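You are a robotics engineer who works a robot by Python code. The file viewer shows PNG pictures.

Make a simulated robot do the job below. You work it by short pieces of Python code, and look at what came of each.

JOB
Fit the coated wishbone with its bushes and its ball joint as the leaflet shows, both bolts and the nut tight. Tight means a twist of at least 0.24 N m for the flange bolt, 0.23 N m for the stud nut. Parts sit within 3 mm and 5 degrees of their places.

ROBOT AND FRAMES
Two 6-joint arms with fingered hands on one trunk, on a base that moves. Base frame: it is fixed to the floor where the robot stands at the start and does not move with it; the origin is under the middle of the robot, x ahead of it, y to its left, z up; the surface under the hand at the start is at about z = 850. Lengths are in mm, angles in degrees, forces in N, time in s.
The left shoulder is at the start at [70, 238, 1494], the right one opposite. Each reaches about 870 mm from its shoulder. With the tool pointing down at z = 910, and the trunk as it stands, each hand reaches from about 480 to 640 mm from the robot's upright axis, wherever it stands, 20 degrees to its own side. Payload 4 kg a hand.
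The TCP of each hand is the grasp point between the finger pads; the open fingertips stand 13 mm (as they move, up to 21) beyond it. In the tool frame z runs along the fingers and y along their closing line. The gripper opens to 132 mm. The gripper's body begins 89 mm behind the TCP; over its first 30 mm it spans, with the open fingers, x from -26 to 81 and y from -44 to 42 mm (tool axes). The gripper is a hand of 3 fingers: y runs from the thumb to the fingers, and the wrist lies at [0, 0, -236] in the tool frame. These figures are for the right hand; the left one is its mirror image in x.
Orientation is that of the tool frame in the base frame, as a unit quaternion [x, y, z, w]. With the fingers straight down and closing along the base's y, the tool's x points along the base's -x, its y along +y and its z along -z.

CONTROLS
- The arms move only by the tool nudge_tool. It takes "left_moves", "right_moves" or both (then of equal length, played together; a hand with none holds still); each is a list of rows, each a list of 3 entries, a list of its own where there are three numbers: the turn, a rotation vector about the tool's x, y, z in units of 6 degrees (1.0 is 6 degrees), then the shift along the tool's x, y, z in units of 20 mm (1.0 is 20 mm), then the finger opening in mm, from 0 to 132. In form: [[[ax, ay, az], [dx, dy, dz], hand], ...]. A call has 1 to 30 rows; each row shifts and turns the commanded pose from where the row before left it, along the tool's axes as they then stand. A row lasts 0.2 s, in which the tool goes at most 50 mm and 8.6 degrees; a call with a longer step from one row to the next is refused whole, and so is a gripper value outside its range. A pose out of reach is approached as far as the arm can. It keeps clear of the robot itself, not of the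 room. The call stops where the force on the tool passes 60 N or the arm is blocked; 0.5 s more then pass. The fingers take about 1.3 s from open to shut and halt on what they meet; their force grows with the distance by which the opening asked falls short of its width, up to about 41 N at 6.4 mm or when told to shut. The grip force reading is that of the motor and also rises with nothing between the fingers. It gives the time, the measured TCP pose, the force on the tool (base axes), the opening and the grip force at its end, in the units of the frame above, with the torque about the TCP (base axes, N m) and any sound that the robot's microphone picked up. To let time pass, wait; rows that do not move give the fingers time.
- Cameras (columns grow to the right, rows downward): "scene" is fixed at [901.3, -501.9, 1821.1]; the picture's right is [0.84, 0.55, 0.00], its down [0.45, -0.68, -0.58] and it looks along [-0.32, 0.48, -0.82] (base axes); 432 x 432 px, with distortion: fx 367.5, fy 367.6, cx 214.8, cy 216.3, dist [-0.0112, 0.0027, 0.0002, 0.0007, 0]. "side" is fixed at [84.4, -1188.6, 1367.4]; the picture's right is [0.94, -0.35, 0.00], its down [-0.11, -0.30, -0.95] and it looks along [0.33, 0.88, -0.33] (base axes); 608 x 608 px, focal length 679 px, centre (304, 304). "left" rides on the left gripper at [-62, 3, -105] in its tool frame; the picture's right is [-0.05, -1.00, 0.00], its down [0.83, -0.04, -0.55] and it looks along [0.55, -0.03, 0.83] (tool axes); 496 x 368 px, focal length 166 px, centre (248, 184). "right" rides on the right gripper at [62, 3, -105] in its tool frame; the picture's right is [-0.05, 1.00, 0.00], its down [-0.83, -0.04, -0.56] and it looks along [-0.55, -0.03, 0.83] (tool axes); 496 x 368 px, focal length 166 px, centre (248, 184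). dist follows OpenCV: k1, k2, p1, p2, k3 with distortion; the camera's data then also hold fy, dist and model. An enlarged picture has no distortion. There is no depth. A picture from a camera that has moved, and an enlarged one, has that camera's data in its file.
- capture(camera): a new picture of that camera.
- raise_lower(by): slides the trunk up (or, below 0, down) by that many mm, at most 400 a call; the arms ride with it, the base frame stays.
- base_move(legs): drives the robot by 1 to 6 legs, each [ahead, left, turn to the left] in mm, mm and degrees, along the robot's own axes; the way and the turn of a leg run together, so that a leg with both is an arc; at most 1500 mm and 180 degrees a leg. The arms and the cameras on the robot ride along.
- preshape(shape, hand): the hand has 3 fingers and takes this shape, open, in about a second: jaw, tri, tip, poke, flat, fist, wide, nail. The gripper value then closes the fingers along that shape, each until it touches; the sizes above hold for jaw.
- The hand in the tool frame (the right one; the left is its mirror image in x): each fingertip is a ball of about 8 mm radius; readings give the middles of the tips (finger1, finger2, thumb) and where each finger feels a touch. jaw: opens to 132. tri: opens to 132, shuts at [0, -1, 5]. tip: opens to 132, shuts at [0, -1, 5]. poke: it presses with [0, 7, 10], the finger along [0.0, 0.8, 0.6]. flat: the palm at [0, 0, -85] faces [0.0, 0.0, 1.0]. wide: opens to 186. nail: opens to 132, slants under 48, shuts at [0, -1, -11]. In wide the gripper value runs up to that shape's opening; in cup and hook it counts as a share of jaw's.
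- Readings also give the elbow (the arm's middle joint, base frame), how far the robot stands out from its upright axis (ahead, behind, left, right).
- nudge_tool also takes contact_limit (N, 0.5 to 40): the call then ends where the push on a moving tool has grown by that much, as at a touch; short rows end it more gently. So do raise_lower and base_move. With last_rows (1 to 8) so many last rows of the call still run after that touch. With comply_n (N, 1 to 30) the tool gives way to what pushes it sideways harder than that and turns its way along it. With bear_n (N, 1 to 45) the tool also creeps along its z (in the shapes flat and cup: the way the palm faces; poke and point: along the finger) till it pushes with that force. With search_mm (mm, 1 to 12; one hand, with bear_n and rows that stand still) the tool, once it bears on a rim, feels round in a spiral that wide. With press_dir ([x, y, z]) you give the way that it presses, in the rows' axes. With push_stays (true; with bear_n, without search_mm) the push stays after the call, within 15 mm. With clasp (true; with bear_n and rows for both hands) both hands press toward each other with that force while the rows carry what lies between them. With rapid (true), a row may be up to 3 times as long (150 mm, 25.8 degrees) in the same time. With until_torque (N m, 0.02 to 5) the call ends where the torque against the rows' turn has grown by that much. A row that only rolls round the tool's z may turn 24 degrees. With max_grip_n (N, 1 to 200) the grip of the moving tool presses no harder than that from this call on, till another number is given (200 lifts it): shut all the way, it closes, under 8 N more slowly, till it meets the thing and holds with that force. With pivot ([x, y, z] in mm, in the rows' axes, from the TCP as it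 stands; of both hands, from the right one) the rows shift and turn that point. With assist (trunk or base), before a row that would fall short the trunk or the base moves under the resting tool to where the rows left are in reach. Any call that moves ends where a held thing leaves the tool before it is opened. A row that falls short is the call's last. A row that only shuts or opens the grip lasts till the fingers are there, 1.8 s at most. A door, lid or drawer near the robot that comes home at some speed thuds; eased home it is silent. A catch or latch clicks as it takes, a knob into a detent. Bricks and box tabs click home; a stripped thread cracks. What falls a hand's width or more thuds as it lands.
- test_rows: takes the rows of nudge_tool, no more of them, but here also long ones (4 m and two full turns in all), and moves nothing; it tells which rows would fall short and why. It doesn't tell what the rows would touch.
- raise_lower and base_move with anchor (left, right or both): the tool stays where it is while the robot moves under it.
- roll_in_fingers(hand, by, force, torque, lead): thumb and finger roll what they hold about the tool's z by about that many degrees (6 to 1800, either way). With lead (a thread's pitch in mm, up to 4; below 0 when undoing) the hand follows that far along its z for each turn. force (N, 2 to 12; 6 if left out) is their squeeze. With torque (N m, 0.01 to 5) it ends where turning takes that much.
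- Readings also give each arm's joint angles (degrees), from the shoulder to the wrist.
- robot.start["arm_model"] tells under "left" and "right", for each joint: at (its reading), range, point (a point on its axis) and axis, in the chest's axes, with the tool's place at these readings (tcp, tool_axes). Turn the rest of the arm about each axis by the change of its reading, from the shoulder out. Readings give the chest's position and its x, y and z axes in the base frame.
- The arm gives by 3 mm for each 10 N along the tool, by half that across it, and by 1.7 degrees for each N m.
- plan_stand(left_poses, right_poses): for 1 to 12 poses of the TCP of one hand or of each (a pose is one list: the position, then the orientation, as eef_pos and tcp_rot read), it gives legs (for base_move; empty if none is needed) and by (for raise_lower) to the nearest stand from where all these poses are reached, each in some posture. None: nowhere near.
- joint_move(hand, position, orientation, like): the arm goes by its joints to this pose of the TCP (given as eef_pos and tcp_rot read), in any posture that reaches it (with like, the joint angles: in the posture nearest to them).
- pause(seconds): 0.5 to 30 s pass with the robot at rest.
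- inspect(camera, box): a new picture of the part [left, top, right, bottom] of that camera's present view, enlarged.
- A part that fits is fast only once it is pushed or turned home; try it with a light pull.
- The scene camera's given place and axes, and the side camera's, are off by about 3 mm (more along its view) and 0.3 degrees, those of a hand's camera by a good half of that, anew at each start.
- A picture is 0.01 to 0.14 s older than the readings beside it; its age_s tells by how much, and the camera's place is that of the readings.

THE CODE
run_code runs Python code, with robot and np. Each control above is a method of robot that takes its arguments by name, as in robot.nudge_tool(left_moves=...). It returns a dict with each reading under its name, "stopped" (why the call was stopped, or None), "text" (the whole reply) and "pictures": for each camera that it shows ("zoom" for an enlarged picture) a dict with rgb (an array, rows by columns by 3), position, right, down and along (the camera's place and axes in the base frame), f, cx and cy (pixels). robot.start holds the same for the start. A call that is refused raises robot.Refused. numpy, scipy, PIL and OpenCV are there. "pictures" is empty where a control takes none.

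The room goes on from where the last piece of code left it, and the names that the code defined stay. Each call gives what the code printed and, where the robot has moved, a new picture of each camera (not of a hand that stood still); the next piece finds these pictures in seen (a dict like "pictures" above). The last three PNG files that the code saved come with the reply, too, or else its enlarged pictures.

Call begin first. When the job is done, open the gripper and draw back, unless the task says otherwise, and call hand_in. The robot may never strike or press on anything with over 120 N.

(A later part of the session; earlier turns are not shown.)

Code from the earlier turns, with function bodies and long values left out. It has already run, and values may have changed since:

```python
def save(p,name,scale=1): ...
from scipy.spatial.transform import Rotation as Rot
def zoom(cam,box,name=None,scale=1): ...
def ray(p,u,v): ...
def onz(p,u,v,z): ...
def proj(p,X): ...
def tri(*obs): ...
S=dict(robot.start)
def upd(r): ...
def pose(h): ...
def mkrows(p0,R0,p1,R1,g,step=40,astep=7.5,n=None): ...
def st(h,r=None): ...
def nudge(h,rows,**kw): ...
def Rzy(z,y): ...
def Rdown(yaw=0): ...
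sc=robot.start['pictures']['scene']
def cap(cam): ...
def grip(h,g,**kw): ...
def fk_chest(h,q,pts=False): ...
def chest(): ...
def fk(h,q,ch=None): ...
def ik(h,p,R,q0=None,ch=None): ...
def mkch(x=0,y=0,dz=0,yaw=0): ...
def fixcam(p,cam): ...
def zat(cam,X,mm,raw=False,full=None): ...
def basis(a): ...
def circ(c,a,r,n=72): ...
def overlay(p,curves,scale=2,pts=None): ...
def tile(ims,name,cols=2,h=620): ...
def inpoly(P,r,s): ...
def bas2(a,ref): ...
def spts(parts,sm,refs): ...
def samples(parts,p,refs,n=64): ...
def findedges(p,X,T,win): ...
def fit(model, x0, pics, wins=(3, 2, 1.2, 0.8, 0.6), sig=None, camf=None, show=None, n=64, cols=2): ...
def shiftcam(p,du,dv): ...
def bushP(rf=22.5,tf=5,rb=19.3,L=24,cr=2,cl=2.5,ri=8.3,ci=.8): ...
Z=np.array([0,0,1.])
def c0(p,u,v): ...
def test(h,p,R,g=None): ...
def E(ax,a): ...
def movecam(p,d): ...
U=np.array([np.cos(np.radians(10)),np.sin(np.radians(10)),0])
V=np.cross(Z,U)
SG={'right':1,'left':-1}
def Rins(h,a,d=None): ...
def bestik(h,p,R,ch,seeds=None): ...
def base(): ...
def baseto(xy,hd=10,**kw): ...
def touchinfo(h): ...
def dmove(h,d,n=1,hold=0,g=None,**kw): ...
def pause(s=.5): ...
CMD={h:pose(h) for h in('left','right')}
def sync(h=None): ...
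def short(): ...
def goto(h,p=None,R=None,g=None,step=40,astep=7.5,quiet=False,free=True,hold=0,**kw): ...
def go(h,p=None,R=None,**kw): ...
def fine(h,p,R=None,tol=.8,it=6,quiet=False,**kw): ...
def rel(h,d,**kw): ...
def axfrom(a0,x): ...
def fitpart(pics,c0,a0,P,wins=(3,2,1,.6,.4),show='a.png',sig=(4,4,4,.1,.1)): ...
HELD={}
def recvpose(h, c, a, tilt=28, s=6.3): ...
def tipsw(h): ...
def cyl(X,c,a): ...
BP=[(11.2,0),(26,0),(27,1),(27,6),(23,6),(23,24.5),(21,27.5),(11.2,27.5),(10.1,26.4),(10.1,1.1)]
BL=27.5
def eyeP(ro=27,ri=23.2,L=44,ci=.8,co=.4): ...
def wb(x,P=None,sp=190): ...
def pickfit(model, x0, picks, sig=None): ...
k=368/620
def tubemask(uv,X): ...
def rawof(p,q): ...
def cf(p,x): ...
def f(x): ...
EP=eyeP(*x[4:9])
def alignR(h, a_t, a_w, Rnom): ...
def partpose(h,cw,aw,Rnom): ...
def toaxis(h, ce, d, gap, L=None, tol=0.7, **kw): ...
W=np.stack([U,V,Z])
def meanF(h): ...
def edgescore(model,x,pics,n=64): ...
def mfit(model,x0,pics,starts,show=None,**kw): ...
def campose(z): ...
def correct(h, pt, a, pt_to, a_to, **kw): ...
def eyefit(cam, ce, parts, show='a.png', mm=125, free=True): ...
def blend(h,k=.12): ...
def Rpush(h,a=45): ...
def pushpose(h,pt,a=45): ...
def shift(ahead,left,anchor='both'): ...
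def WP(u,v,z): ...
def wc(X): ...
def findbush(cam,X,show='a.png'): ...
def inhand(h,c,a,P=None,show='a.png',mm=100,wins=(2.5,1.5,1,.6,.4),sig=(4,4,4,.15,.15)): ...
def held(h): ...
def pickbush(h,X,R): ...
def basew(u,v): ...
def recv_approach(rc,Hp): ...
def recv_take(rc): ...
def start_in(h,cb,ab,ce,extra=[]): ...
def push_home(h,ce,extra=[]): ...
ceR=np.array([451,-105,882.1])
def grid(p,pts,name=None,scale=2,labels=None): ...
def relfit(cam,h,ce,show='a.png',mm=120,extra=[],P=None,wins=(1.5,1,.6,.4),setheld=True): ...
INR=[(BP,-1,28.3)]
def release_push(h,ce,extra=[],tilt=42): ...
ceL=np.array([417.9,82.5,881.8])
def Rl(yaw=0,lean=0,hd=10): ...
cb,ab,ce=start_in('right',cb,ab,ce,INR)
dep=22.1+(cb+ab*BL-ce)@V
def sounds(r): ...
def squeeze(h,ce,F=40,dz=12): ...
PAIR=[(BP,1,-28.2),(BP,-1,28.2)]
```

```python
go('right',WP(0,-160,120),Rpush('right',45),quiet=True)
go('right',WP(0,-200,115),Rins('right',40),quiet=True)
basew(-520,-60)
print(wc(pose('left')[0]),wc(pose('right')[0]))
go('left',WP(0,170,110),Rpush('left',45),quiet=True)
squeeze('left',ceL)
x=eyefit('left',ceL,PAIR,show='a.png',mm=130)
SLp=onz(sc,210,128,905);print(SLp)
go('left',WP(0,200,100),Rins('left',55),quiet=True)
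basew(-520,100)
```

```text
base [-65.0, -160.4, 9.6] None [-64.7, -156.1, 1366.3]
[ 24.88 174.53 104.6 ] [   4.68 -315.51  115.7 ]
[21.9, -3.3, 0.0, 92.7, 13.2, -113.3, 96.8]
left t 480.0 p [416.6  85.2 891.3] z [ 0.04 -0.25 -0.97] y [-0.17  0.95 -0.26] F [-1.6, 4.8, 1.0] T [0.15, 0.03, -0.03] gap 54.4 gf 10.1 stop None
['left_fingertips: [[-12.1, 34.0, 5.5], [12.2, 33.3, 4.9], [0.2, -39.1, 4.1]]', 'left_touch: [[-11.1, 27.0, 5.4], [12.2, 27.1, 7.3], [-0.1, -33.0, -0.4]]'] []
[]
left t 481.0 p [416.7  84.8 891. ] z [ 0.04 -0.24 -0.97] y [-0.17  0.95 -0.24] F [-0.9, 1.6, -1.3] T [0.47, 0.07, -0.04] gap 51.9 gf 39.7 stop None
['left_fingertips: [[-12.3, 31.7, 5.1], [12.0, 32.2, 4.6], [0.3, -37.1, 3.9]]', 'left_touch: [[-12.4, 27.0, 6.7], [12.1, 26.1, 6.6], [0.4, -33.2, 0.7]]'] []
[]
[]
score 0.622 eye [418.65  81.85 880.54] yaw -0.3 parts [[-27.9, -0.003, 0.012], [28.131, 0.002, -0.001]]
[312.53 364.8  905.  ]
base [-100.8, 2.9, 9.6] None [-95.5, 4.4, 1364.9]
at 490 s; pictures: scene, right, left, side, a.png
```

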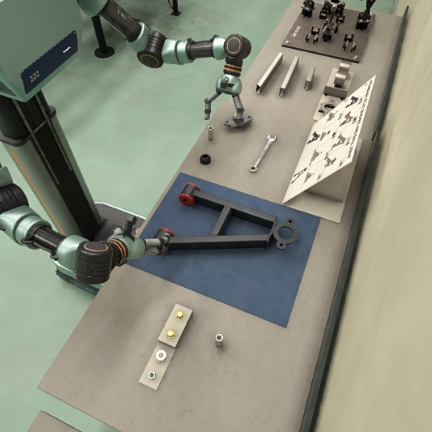

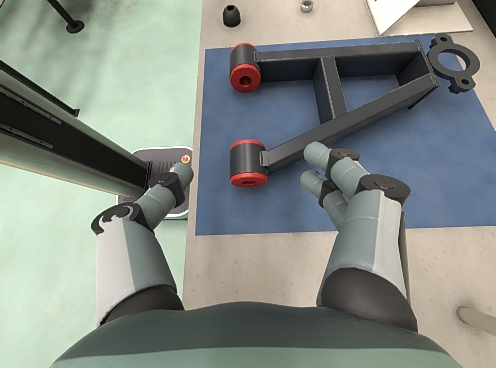

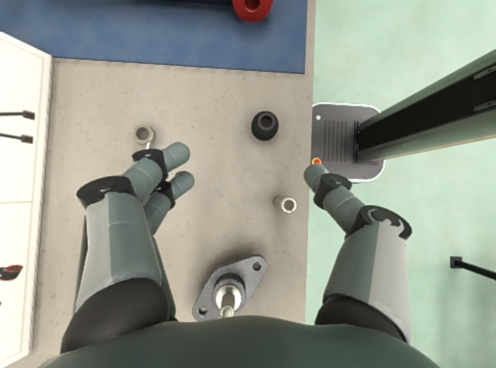

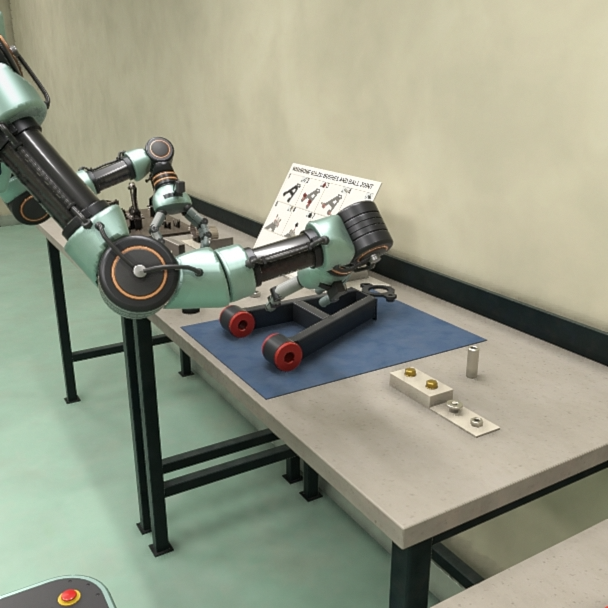

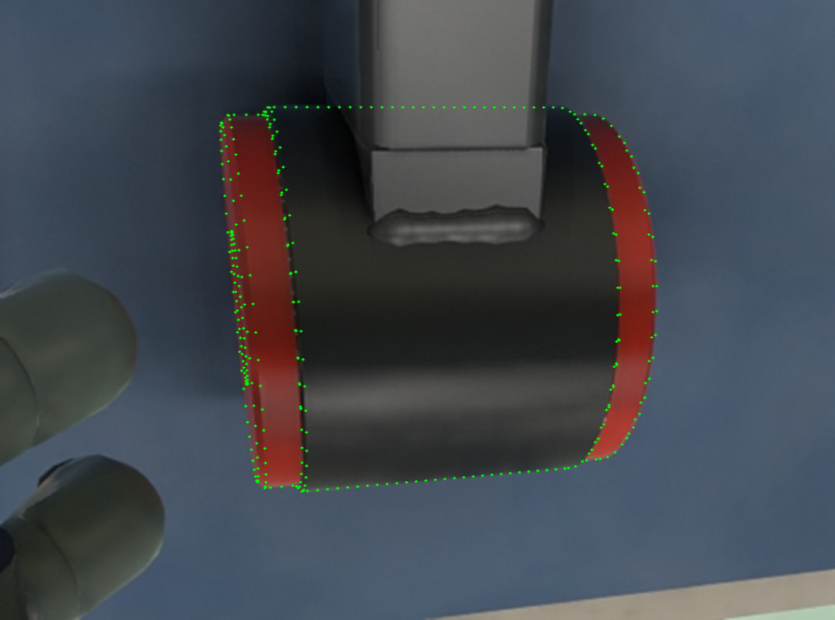

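```python
SLp=np.array([312.5,365,850.]);BJ=np.array([375,470,850.]);BT=np.array([360,258,850.])
BJ=onz(sc,238,118,880)*[1,1,0]+Z*850;print(BJ)
vs=[]
pause();vs.append([zat('left',SLp+Z*28,90),zat('left',BT+Z*12,60)])
RS=Rl(180,22)
go('left',WP(-20,360,100),Rl(-135,25),quiet=True,g=50)
go('left',SLp+Z*100+U*0,RS);print(S['left_joint angles'])
pause();vs.append([zat('left',SLp+Z*28,90),zat('left',BT+Z*12,60),zat('left',BJ+Z*40,150)])
vside=[zat('side',SLp+Z*28,90),zat('scene',SLp+Z*28,90)]
tile([vs[0][0]['rgb'],vs[1][0]['rgb'],vs[0][1]['rgb'],vs[1][1]['rgb']],'a.png');tile([vs[1][2]['rgb'],vside[0]['rgb']],'b.png')
```

```text
[355.47 495.47 850.  ]
left t 494.4 p [311.8 366.6 948.6] z [ 0.37  0.07 -0.93] y [ 0.17 -0.98 -0.  ] F [-0.2, 0.6, 0.8] T [0.02, -0.01, 0.0] gap 50.2 gf 0.1 stop None
   err [-0.7  1.6 -1.4] 0.28
[-3.6, 15.9, 0.0, 120.7, 14.3, -93.8, -81.9]
at 495 s; pictures: scene, left, side, a.png, b.png
```

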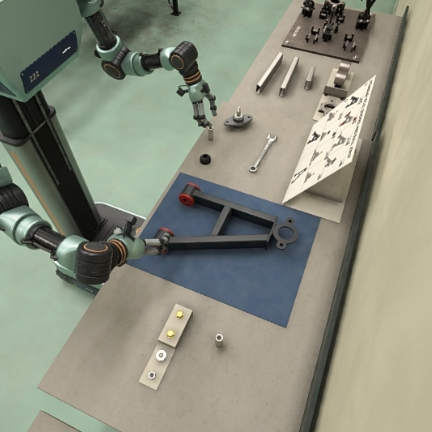

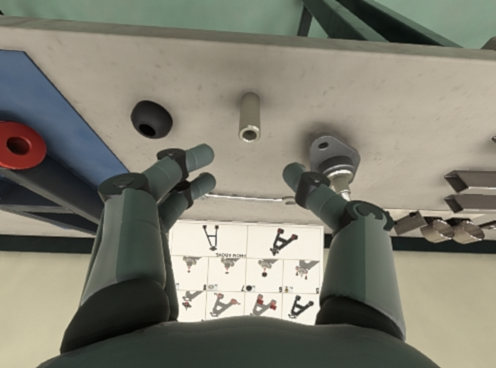

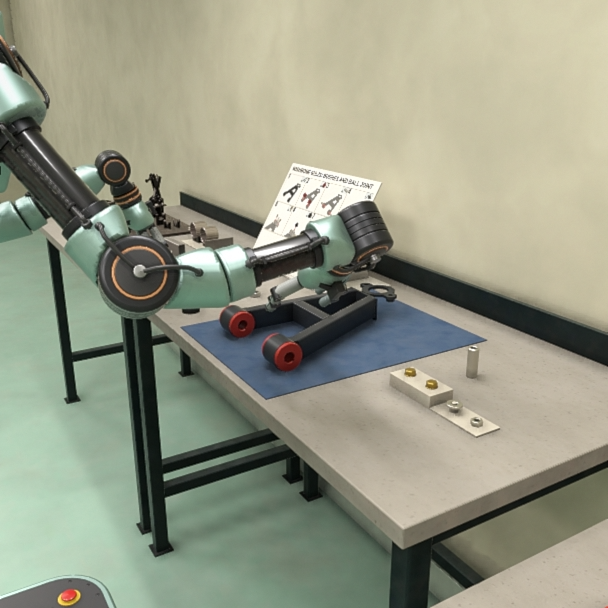

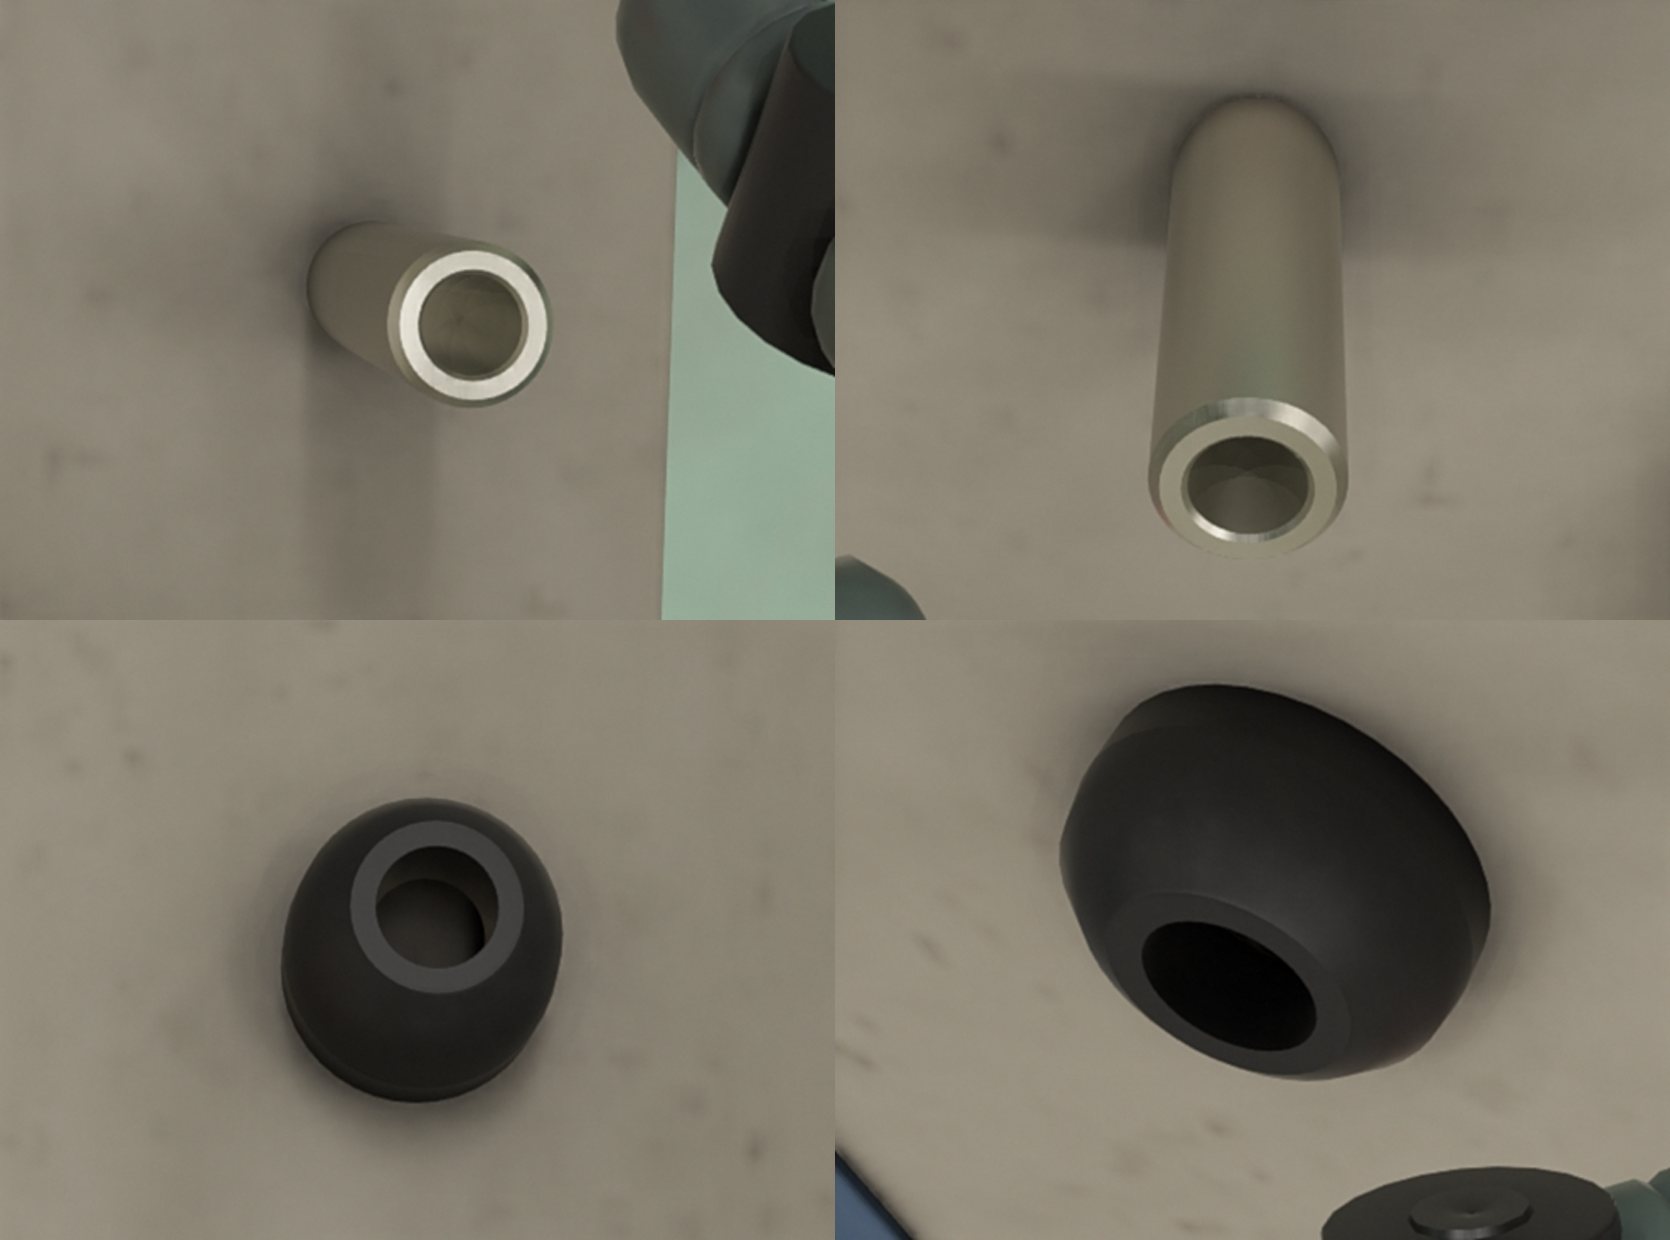

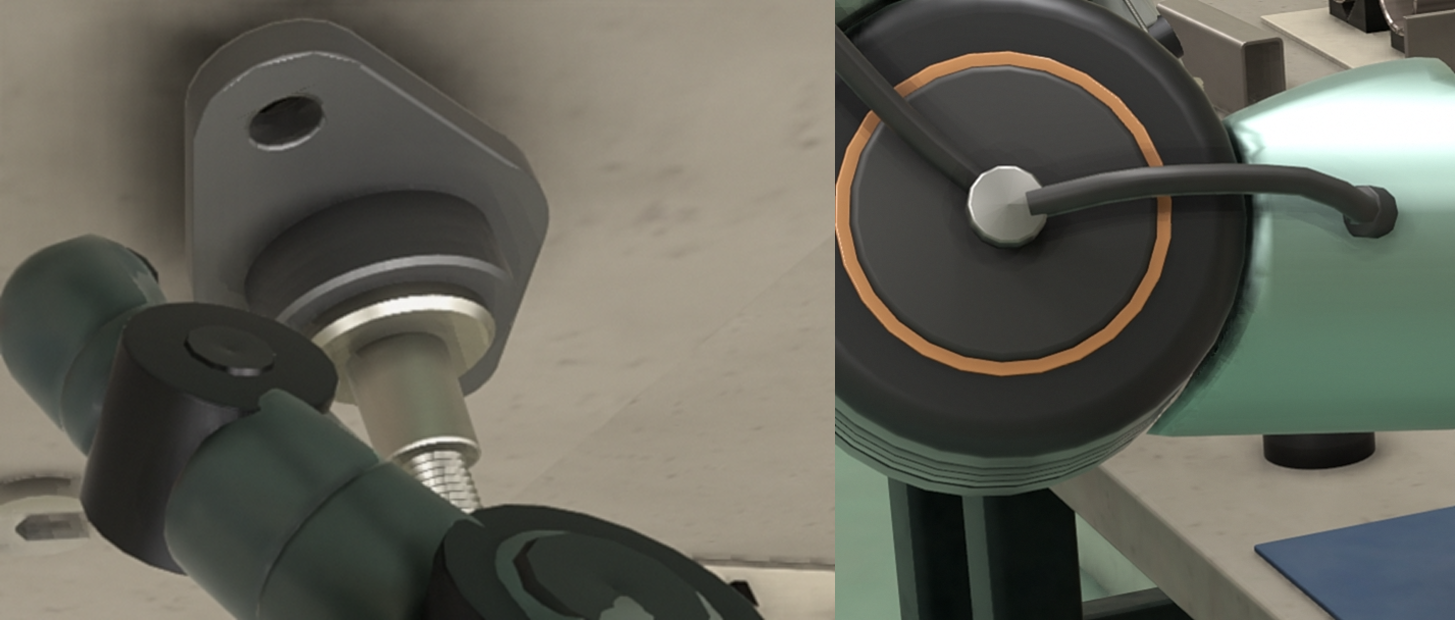

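```python
def slP(ro=9.8,L=56,co=1.2,ri=6.1,ci=.5): return [(ri+ci,0),(ro-co,0),(ro,co),(ro,L-co),(ro-co,L),(ri+ci,L),(ri,L-ci),(ri,ci)]
Tt,e=tri((vs[0][0],474*k,325*k),(vs[1][0],(1248-835)*k,486*k));print(Tt,e)
ps=[vs[0][0],vs[1][0]]
x=fit(lambda x,i:[(np.r_[x[5+2*i:7+2*i],850.5],Z,slP(*x[:5]))],[9.8,Tt[2]-850.5,1.2,6.1,.5,Tt[0],Tt[1],Tt[0],Tt[1]],ps,wins=(1,.7,.5,.4,.3),sig=[.5,1,.3,.5,.2,1,1,1,1],show='a.png');print(x)
Tb,e=tri((vs[0][1],437*k,287*k),(vs[1][1],(1229-835)*k,366*k));print(Tb,e)
```

```text
[313.56 364.53 905.39] [0.25, 0.25]
fit med/n [(0.04, 310), (0.04, 324)]
[  9.87  55.46   1.16   5.95   0.57 313.8  364.29 313.66 364.87]
[359.07 259.5  873.17] [0.42, 0.42]
at 495 s; pictures: a.png
```

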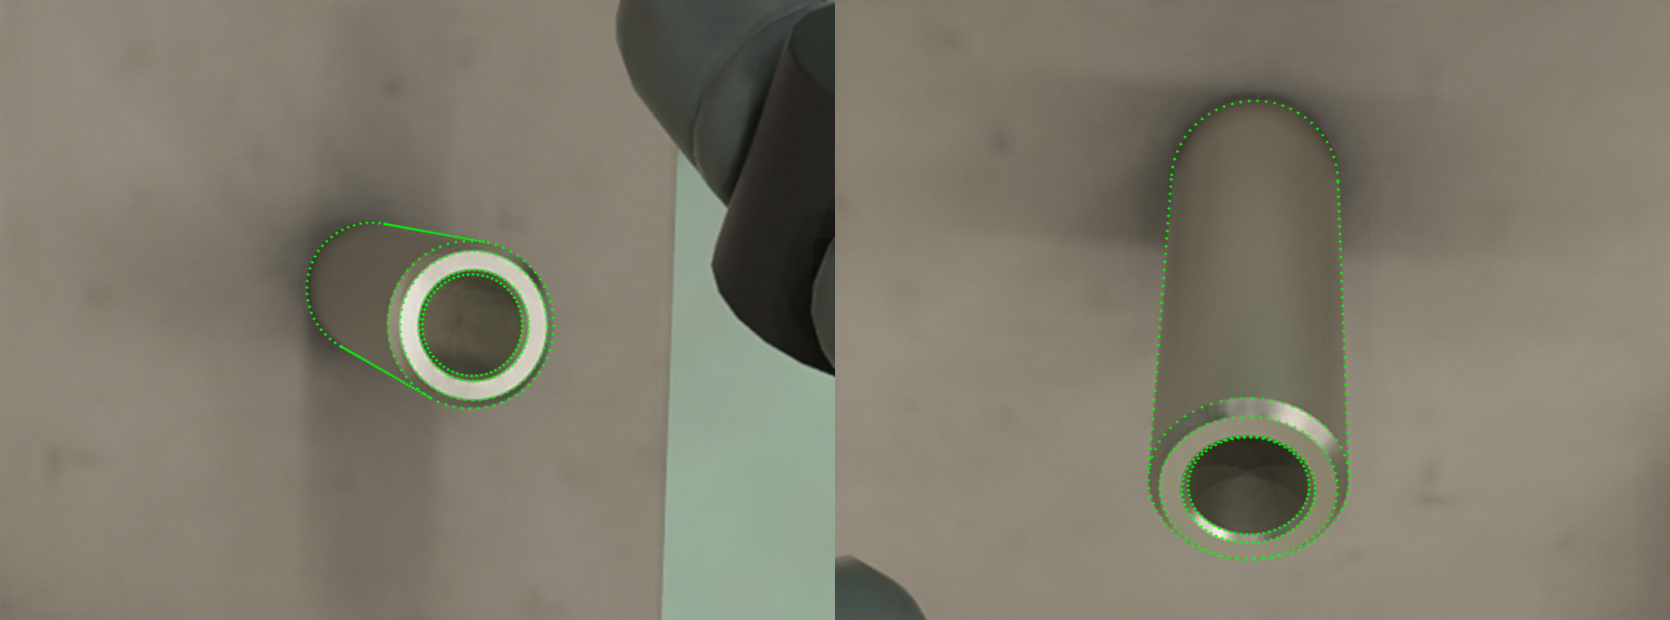

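```python
SP=slP(9.9,55.8,1.2,6,.55);SL=55.8
def findsl(h,X,show='a.png'):
    z=zat(h,X+Z*35,90);pc,Rc=campose(z);dn=np.array(z['down']);rt=np.array(z['right'])
    x=mfit(lambda x,i:[(x[:3],Z,SP)],X,[z],[0*dn,1.5*dn,-1.5*dn,1.5*rt,-1.5*rt],wins=(2,1,.6,.4),sig=[4,4,1],show=show,n=48)
    Xc=CMD[h][0]+CMD[h][1].apply(Rc.inv().apply(x-pc));print(x,'in cmd frame',Xc);return Xc
def picksl(h,X,R):
    tgt=lambda X:X+Z*(SL-13)-R.apply([0,2.0,4.6])
    go(h,tgt(X)+Z*35,R,g=40,quiet=True);pause()
    X=findsl(h,X)
    go(h,tgt(X),R,step=12,contact_limit=3,quiet=True,free=False);pause()
    if S['stopped']: raise Exception(S['stopped'])
    X=findsl(h,X,'a.png')
    go(h,tgt(X),R,quiet=True,free=False)
    grip(h,28);print(S[h+'_fingertips'])
    grip(h,0,max_grip_n=7);pause();touchinfo(h);st(h)
    nudge(h,[[[0,0,0],[0,0,0],0.]]*2,max_grip_n=15)
    c0=R.inv().apply(X+Z*SL-CMD[h][0]);a0=R.inv().apply(-Z)
    rel(h,Z*35,step=10,quiet=True);pause();touchinfo(h)
    inhand(h,c0,a0,P=SP,show='b.png',wins=(2,1,.6,.4))
picksl('left',np.array([313.7,364.6,850.3]),RS)
```

```text
score 0.66 [313.99 364.87 850.29] in cmd frame [311.75 365.47 850.61]
score 0.645 [313.68 364.8  850.23] in cmd frame [312.72 365.97 850.46]
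[[-11.7, 21.8, 4.4], [11.6, 21.7, 5.4], [0.3, -21.6, 4.5]]
['left_fingertips: [[-11.5, 12.9, 4.2], [12.3, 14.0, 4.3], [-0.2, -14.9, 3.8]]', 'left_touch: [[-7.1, 8.7, 6.1], [8.3, 8.6, 3.8], [0.9, -8.7, 4.3]]'] []
left t 501.7 p [308.9 367.  897.6] z [ 0.37  0.07 -0.93] y [ 0.17 -0.98 -0.  ] F [-0.3, -0.4, -0.6] T [0.01, 0.01, 0.01] gap 12.6 gf 5.6 stop None
['left_fingertips: [[-11.7, 12.6, 5.2], [12.3, 14.0, 4.3], [0.0, -13.1, 3.3]]', 'left_touch: [[-7.0, 9.1, 7.7], [8.1, 8.9, 3.4], [0.3, -7.3, 4.0]]'] []
score 0.753 in hand [ 4.42  2.72 -7.43] [-0.28 -0.05  0.96] tips(s,r) [16.1 16.   8.4 16.  12.3 15.2] gap 11.0
at 504 s; pictures: scene, left, side, a.png, b.png
```

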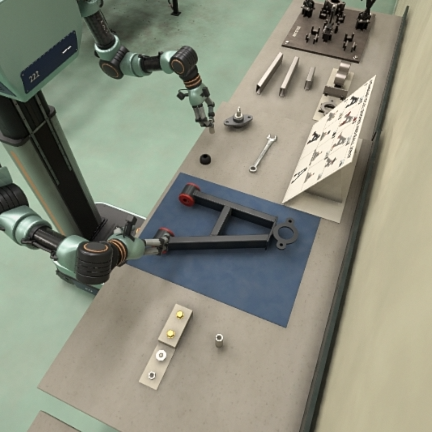

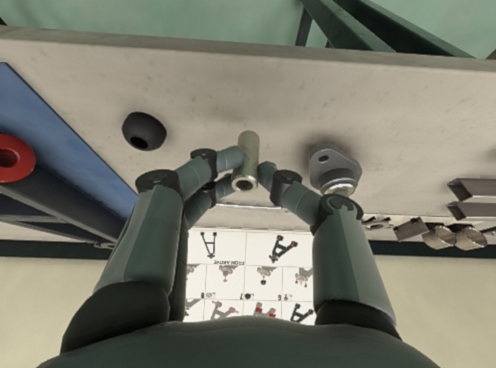

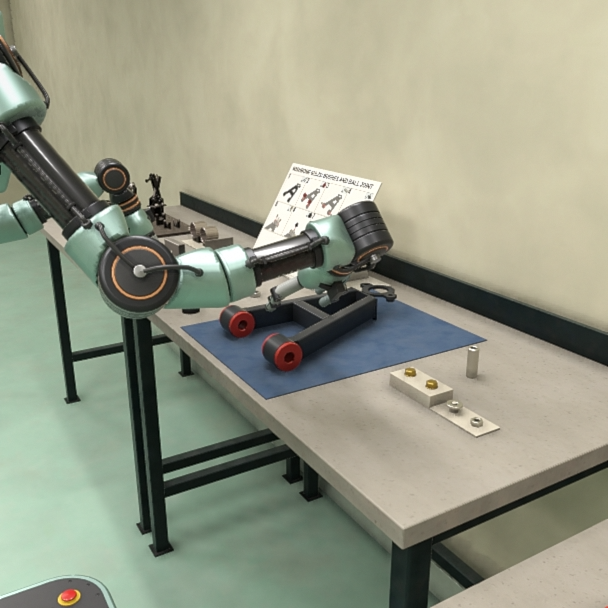

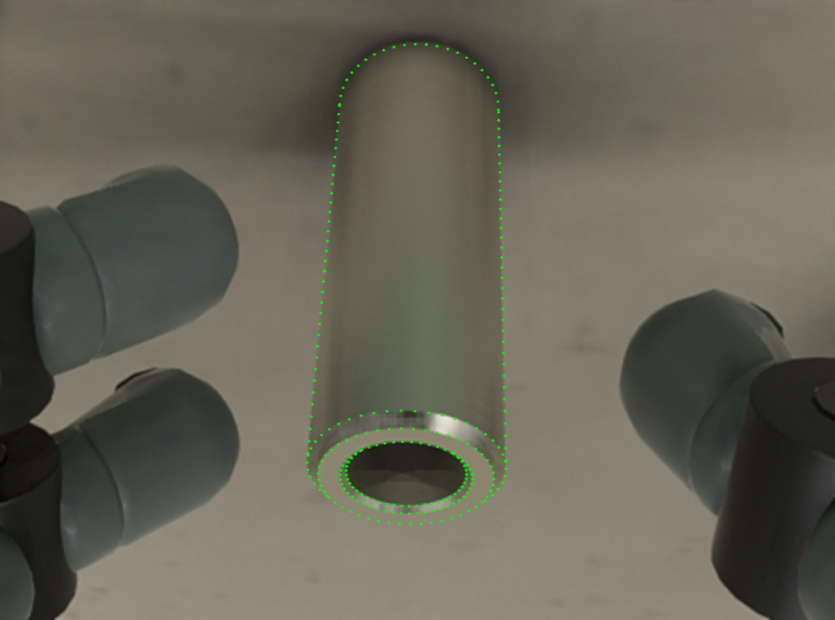

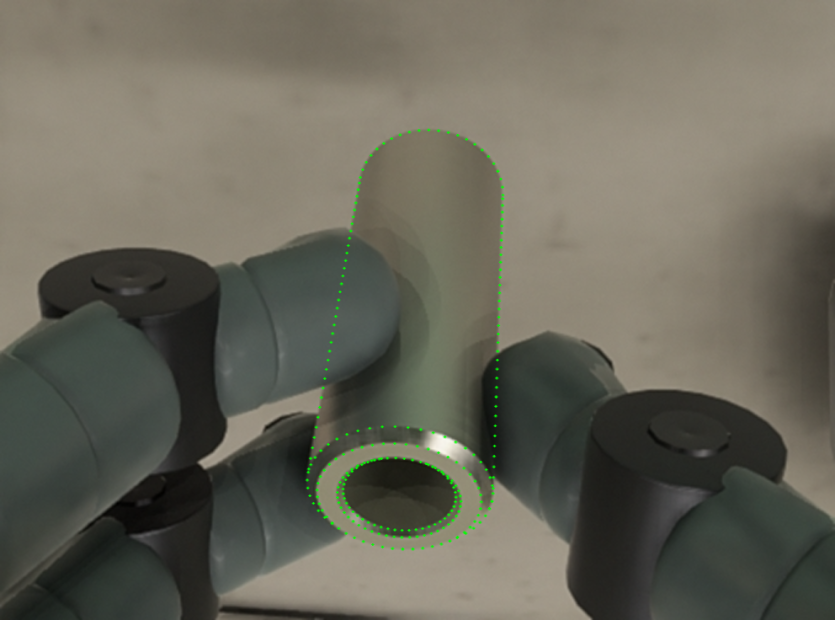

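```python
nudge('left',[[[0,0,0],[0,0,0],0.]],max_grip_n=7)
go('left',WP(-30,330,100),Rl(-125,25)*E('y',0),quiet=True)
go('left',WP(0,200,60),Rins('left',20),quiet=True)
print(S['left_joint angles'],S['left_grip_force']);pause()
inhand('left',*HELD['left'],P=SP,show='b.png',wins=(2,1,.6,.4))
```

```text
[20.3, 9.6, 0.0, 64.5, 78.9, -91.9, -6.2] 7.0
score 0.756 in hand [ 2.49  2.27 -7.39] [-0.13 -0.04  0.99] tips(s,r) [12.7 15.3  9.9 16.5 12.6 15.6] gap 11.8
at 510 s; pictures: scene, left, side, b.png
```

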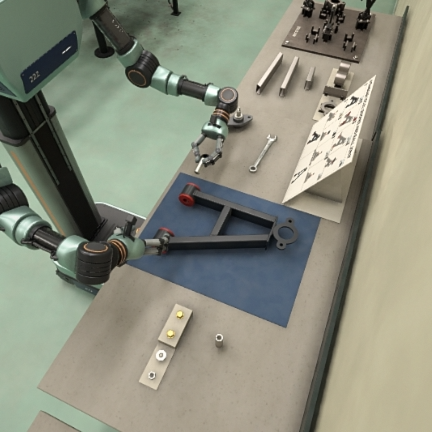

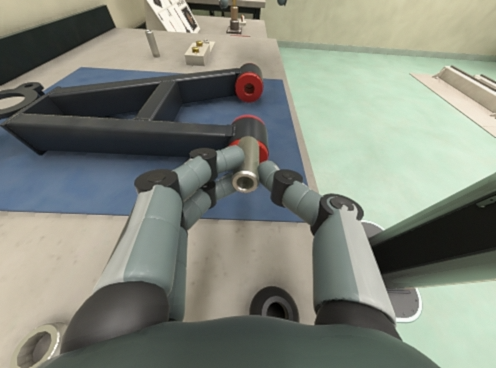

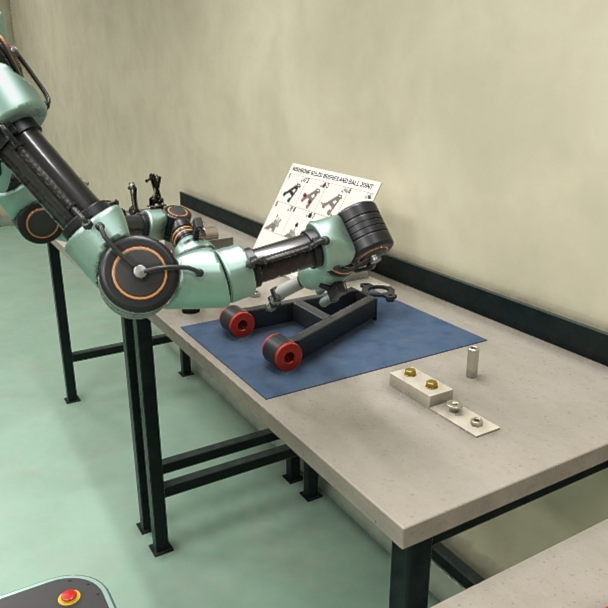

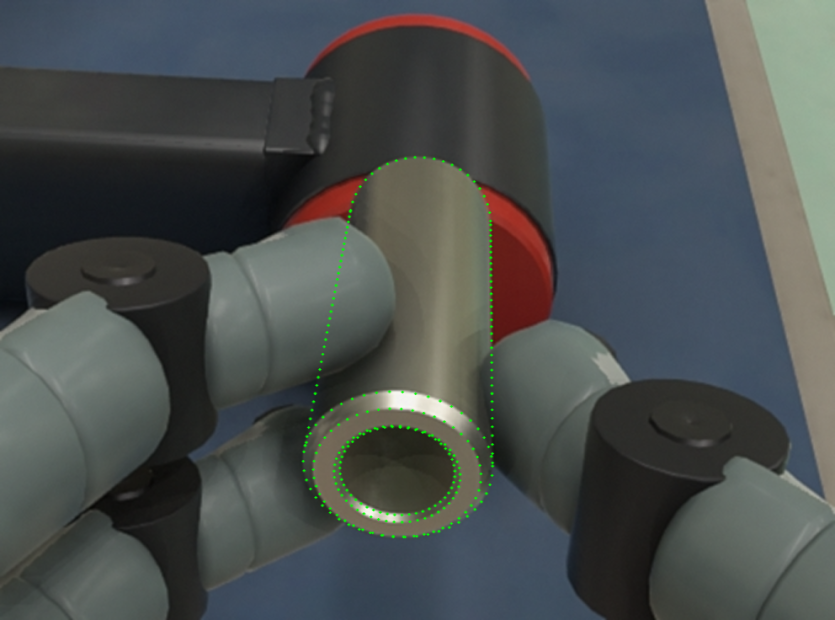

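```python
def sl_state(h,t,c,a):
    # the held sleeve turned about the tool's y, round the grip's middle, to a tilt t
    g=c+a*((4.6-c[2])/a[2]);a2=np.array([SG[h]*np.sin(np.radians(t)),a[1],np.cos(np.radians(t))]);a2/=np.linalg.norm(a2)
    return g-a2*np.linalg.norm(g-c),a2
def sl_tilt(h): a=HELD[h][1];return np.degrees(np.arctan2(a[0]*SG[h],a[2]))
def sl_rel(h,ce,tilts,show='a.png'):
    c,a=held(h);z=zat(h,(c+a*SL*.3)*.6+ce*.4,125);p,R=campose(z);dn=np.array(z['down']);rt=np.array(z['right'])
    a0=R.apply(HELD[h][1])
    def m(x,i):
        v=E('z',x[8]).apply(V)
        return [(x[:3],axfrom(a0,x[3:5]),SP),(x[5:8],v,EP),(x[5:8]-v*28.1,v,BP),(x[5:8]+v*28.1,-v,BP)]
    def par(t):
        c,a=sl_state(h,t,*HELD[h]);aw=R.apply(a);aa,u,v=basis(a0);return np.r_[p+R.apply(c),(aw@u)/(aw@aa),(aw@v)/(aw@aa)]
    x0=par(np.mean(tilts))
    xs=mfit(lambda x,i:[(x[:3],axfrom(a0,x[3:5]),SP)],x0,[z],[par(t)-x0 for t in tilts],wins=(2,1,.6,.4),sig=[3,3,3,.15,.15],n=48)
    x=mfit(m,np.r_[xs,ce,0],[z],[np.r_[np.zeros(5),d,0] for d in(0*dn,1.5*dn,-1.5*dn,1.5*rt,-1.5*rt)],wins=(1.2,.6,.4),sig=[1,1,1,.03,.03,3,3,2,.5],show=show,n=40)
    cb,ab,ce2=x[:3],axfrom(a0,x[3:5]),x[5:8];HELD[h]=(R.inv().apply(cb-p),R.inv().apply(ab))
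    print('\nnose-eye',W@(cb+ab*SL-ce2),'axis',(W@ab).round(3),'eye',ce2,'tilt in hand',sl_tilt(h).round(1),'clock',S['clock'],'tips',cyl(np.array(S[h+'_fingertips']),*HELD[h]).ravel().round(1))
    return cb,ab,ce2
def sl_pivot(h,ce,t=24):
    d=V*SG[h];c,a=HELD[h];g=c+a*((4.6-c[2])/a[2]);Lg=SL-np.linalg.norm(g-c)
    R=Rins(h,t);R=E('z',-np.degrees(np.arctan2(np.cross(d,R.apply(sl_state(h,t,c,a)[1]))[2],1)))*R
    gw=ce-d*(28.1-10+Lg)
    dz0=38+Lg*np.sin(np.radians(t-sl_tilt(h)+4))+4
    go(h,gw+Z*dz0-R.apply(g),R,quiet=True)
    go(h,gw+Z*35-R.apply(g),R,step=5,quiet=True,free=False,contact_limit=7);print(S['stopped'],W@S[h+'_ft_force'])
    HELD[h]=sl_state(h,t+4,c,a)
    p0=CMD[h][0].copy();p1=p0-d*15+Z*4;p2=p0-d*15-Z*34
    rows=mkrows(p0,R,p1,R,0)+[[[0,0,0],[0,0,0],0.]]+mkrows(p1,R,p2,R,0,step=20)
    r=nudge(h,rows);CMD[h]=(p2,R);print(r['stopped'],short())
sl_pivot('left',ceL)
cb,ab,ce=sl_rel('left',ceL,[14,18,22,26,30])
```

```text
None [-0.63  4.48  1.5 ]
None []
score 0.274 score 0.416 
nose-eye [-0.52 33.05  7.21] axis [ 0.02 -0.99  0.16] eye [417.29  83.34 881.24] tilt in hand 33.5 clock 514.0 tips [18.9 15.5  4.4 15.4 11.5 14.9]
at 514 s; pictures: scene, left, side, a.png
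```

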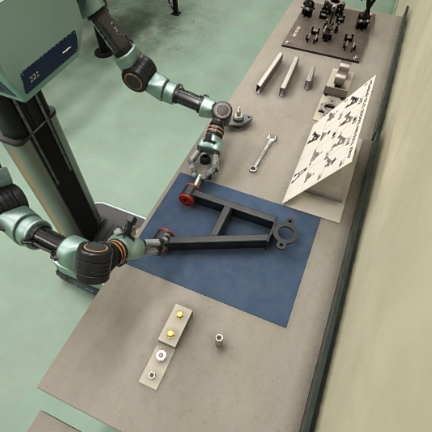

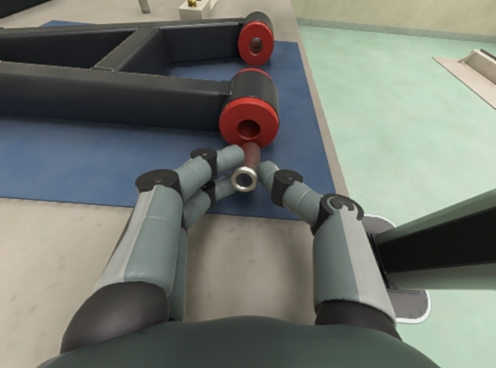

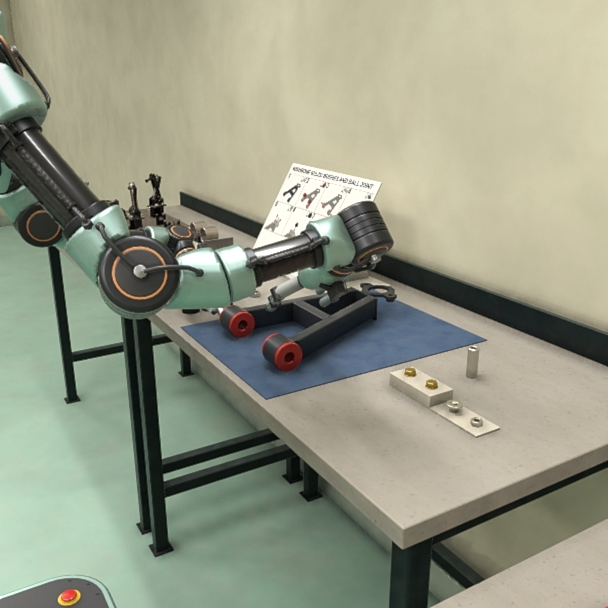

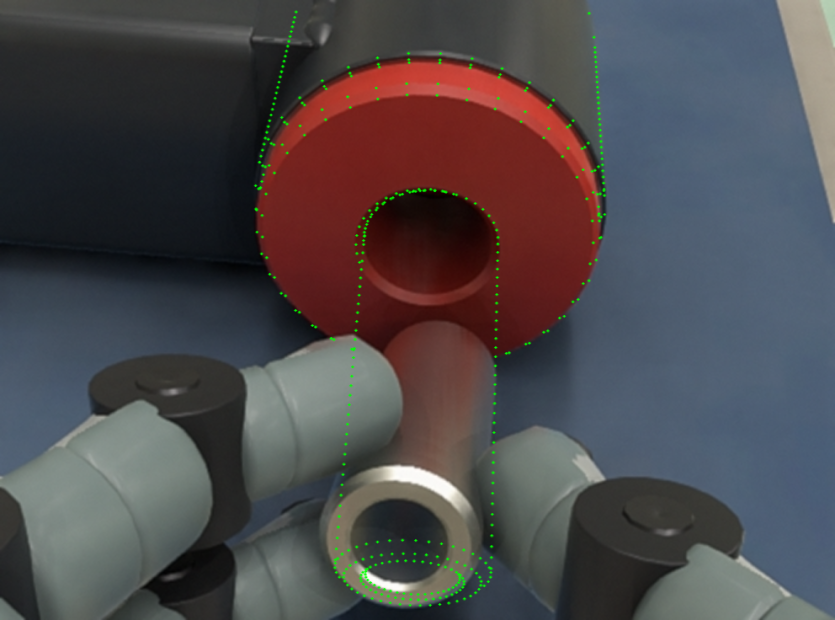

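```python
HELD['left']=(np.array([2.49,2.27,-7.39]),np.array([-.13,-.04,.99]))
cb,ab,ce=sl_rel('left',ceL,[-10,-5,0,5,10]);touchinfo('left');st('left')
```

```text
score 0.663 score 0.61 
nose-eye [ -3.42  37.39 -18.3 ] axis [-0.07 -0.9  -0.43] eye [417.33  83.37 881.19] tilt in hand -1.2 clock 514.0 tips [11.4 16.4 10.2 16.3 12.9 15.8]
['left_fingertips: [[-11.7, 12.1, 5.8], [12.3, 14.0, 4.3], [0.4, -13.8, 4.4]]', 'left_touch: [[-5.8, 8.0, 4.1], [8.1, 10.6, 4.4], [1.0, -6.7, 3.9]]'] []
left t 514.0 p [400.7 162.4 885.1] z [ 0.19 -0.89 -0.41] y [ 0.98  0.21 -0.  ] F [-0.4, 0.9, -0.9] T [0.02, 0.02, -0.02] gap 11.3 gf 6.8 stop None
at 514 s; pictures: a.png
```

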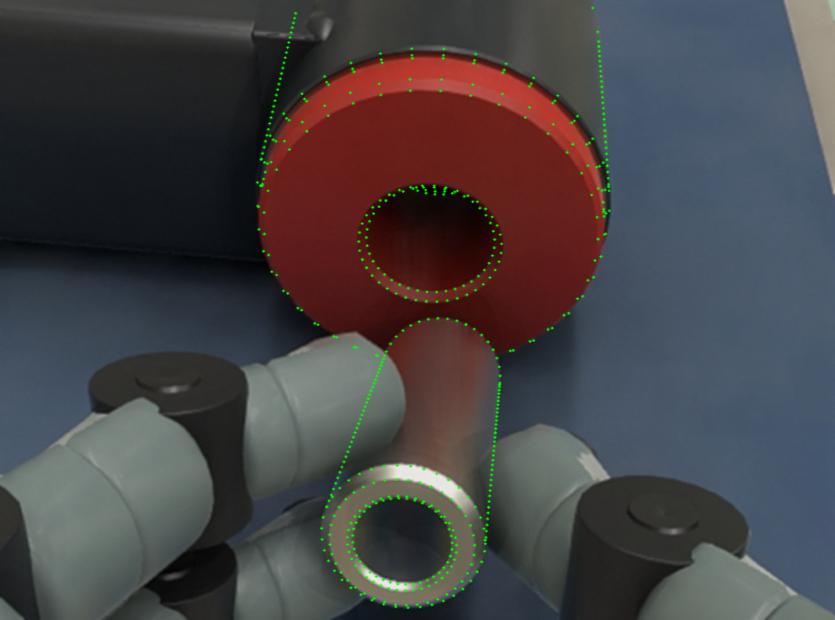

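```python
def gripc(h):
    c,a=HELD[h];return c+a*((4.6-c[2])/a[2])
def swing(h,dt,dz=0,n=None,**kw):
    # raise the wrist by dt degrees round the grip's middle
    p0,R0=CMD[h];g=gripc(h);gw=p0+R0.apply(g)+Z*dz;R=Rot.from_rotvec(-U*SG[h]*np.radians(dt))*R0
    return go(h,gw-R.apply(g),R,quiet=True,free=False,**kw)
r=swing('left',27,dz=-2,astep=4.5);st('left');print(W@S['left_ft_force'])
r=swing('left',-29,dz=2,astep=8);st('left')
cb,ab,ce=sl_rel('left',ceL,[6,12,18,24,30])
```

```text
left t 515.8 p [401.4 159.8 885.6] z [ 0.14 -0.62 -0.77] y [0.98 0.21 0.02] F [0.1, 0.5, 2.5] T [-0.05, 0.01, -0.02] gap 11.4 gf 6.8 stop None
[0.19 0.48 2.5 ]
left t 516.9 p [401.7 161.5 885.8] z [ 0.2  -0.91 -0.37] y [0.98 0.21 0.  ] F [0.3, 0.6, -0.8] T [0.04, 0.0, 0.01] gap 11.7 gf 7.2 stop None
score 0.731 score 0.635 
nose-eye [ -0.18  34.48 -11.58] axis [-0.03 -0.96 -0.28] eye [418.74  83.37 880.12] tilt in hand 6.0 clock 516.9 tips [12.2 16.4 10.1 16.8 12.8 15.4]
at 517 s; pictures: scene, side, a.png
```

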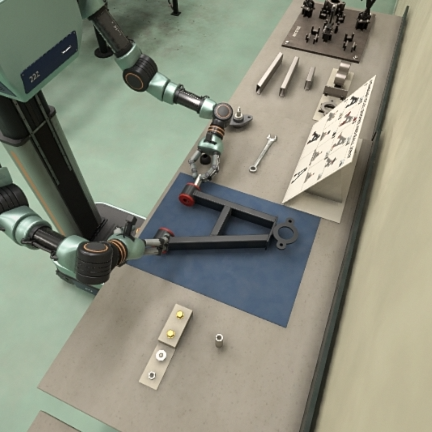

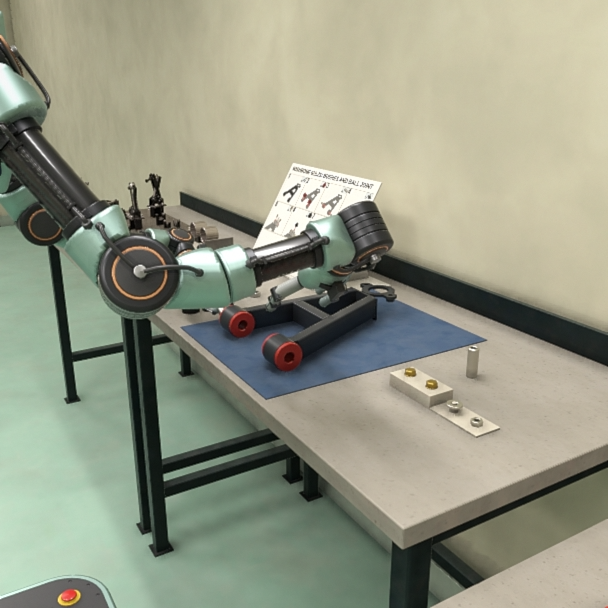

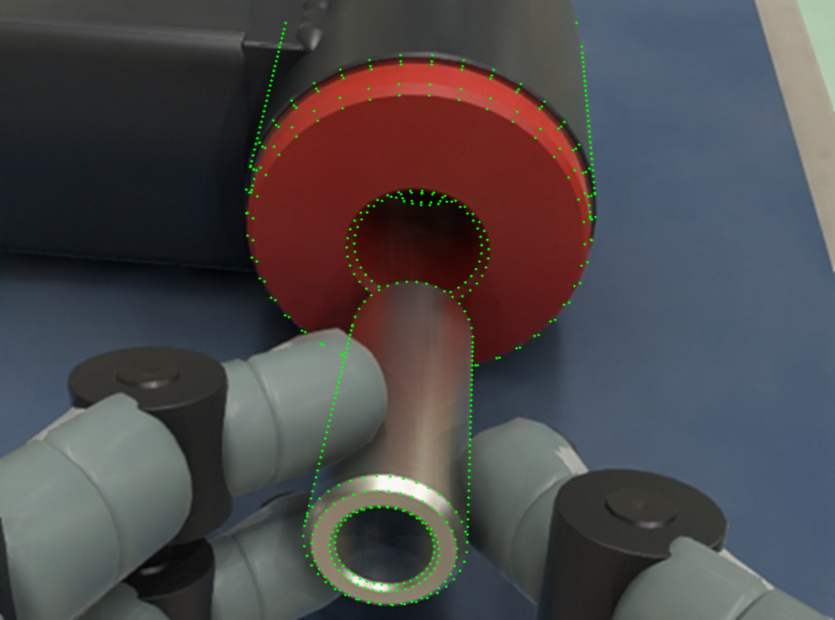

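```python
def sl_aim(h,cb,ab,ce,t,gap,lift=0.,**kw):
    d=V*SG[h];p0,R0=CMD[h];t0=np.degrees(np.arcsin(-R0.apply([0,0,1])[2]))
    yaw=np.degrees(np.arctan2(np.cross(ab,d)[2],ab@d))
    dR=E('z',yaw)*Rot.from_rotvec(-U*SG[h]*np.radians(t-t0));nose=cb+ab*SL
    return go(h,ce-d*(28.1+gap)+Z*lift+dR.apply(p0-nose),dR*R0,quiet=True,free=False,**kw)
sl_aim('left',cb,ab,ce,14.5,4,lift=1)
st('left');print(S['left_joint angles'])
cb,ab,ce=sl_rel('left',ceL,[1,4,7])
p,R,P=fk('left',S['left_joint angles']);print(wc(P[5]))
tile([zat('side',P[5]-Z*30,330)['rgb'],zat('scene',P[5]-Z*30-V*80,400)['rgb']],'b.png')
```

```text
left t 517.7 p [399.8 159.8 890.7] z [ 0.23 -0.94 -0.25] y [ 0.97  0.24 -0.01] F [-0.4, 0.3, -1.4] T [0.01, -0.01, -0.02] gap 11.7 gf 6.9 stop None
[20.7, 6.6, 0.0, 50.9, 82.6, -85.7, -17.4]
score 0.754 score 0.622 
nose-eye [-1.14 31.6   0.06] axis [ 0.   -0.99 -0.16] eye [418.69  82.02 880.15] tilt in hand 5.6 clock 517.7 tips [12.1 16.4 10.1 16.8 12.7 15.4]
[-22.58 405.15  69.7 ]
at 518 s; pictures: scene, left, side, a.png, b.png
```

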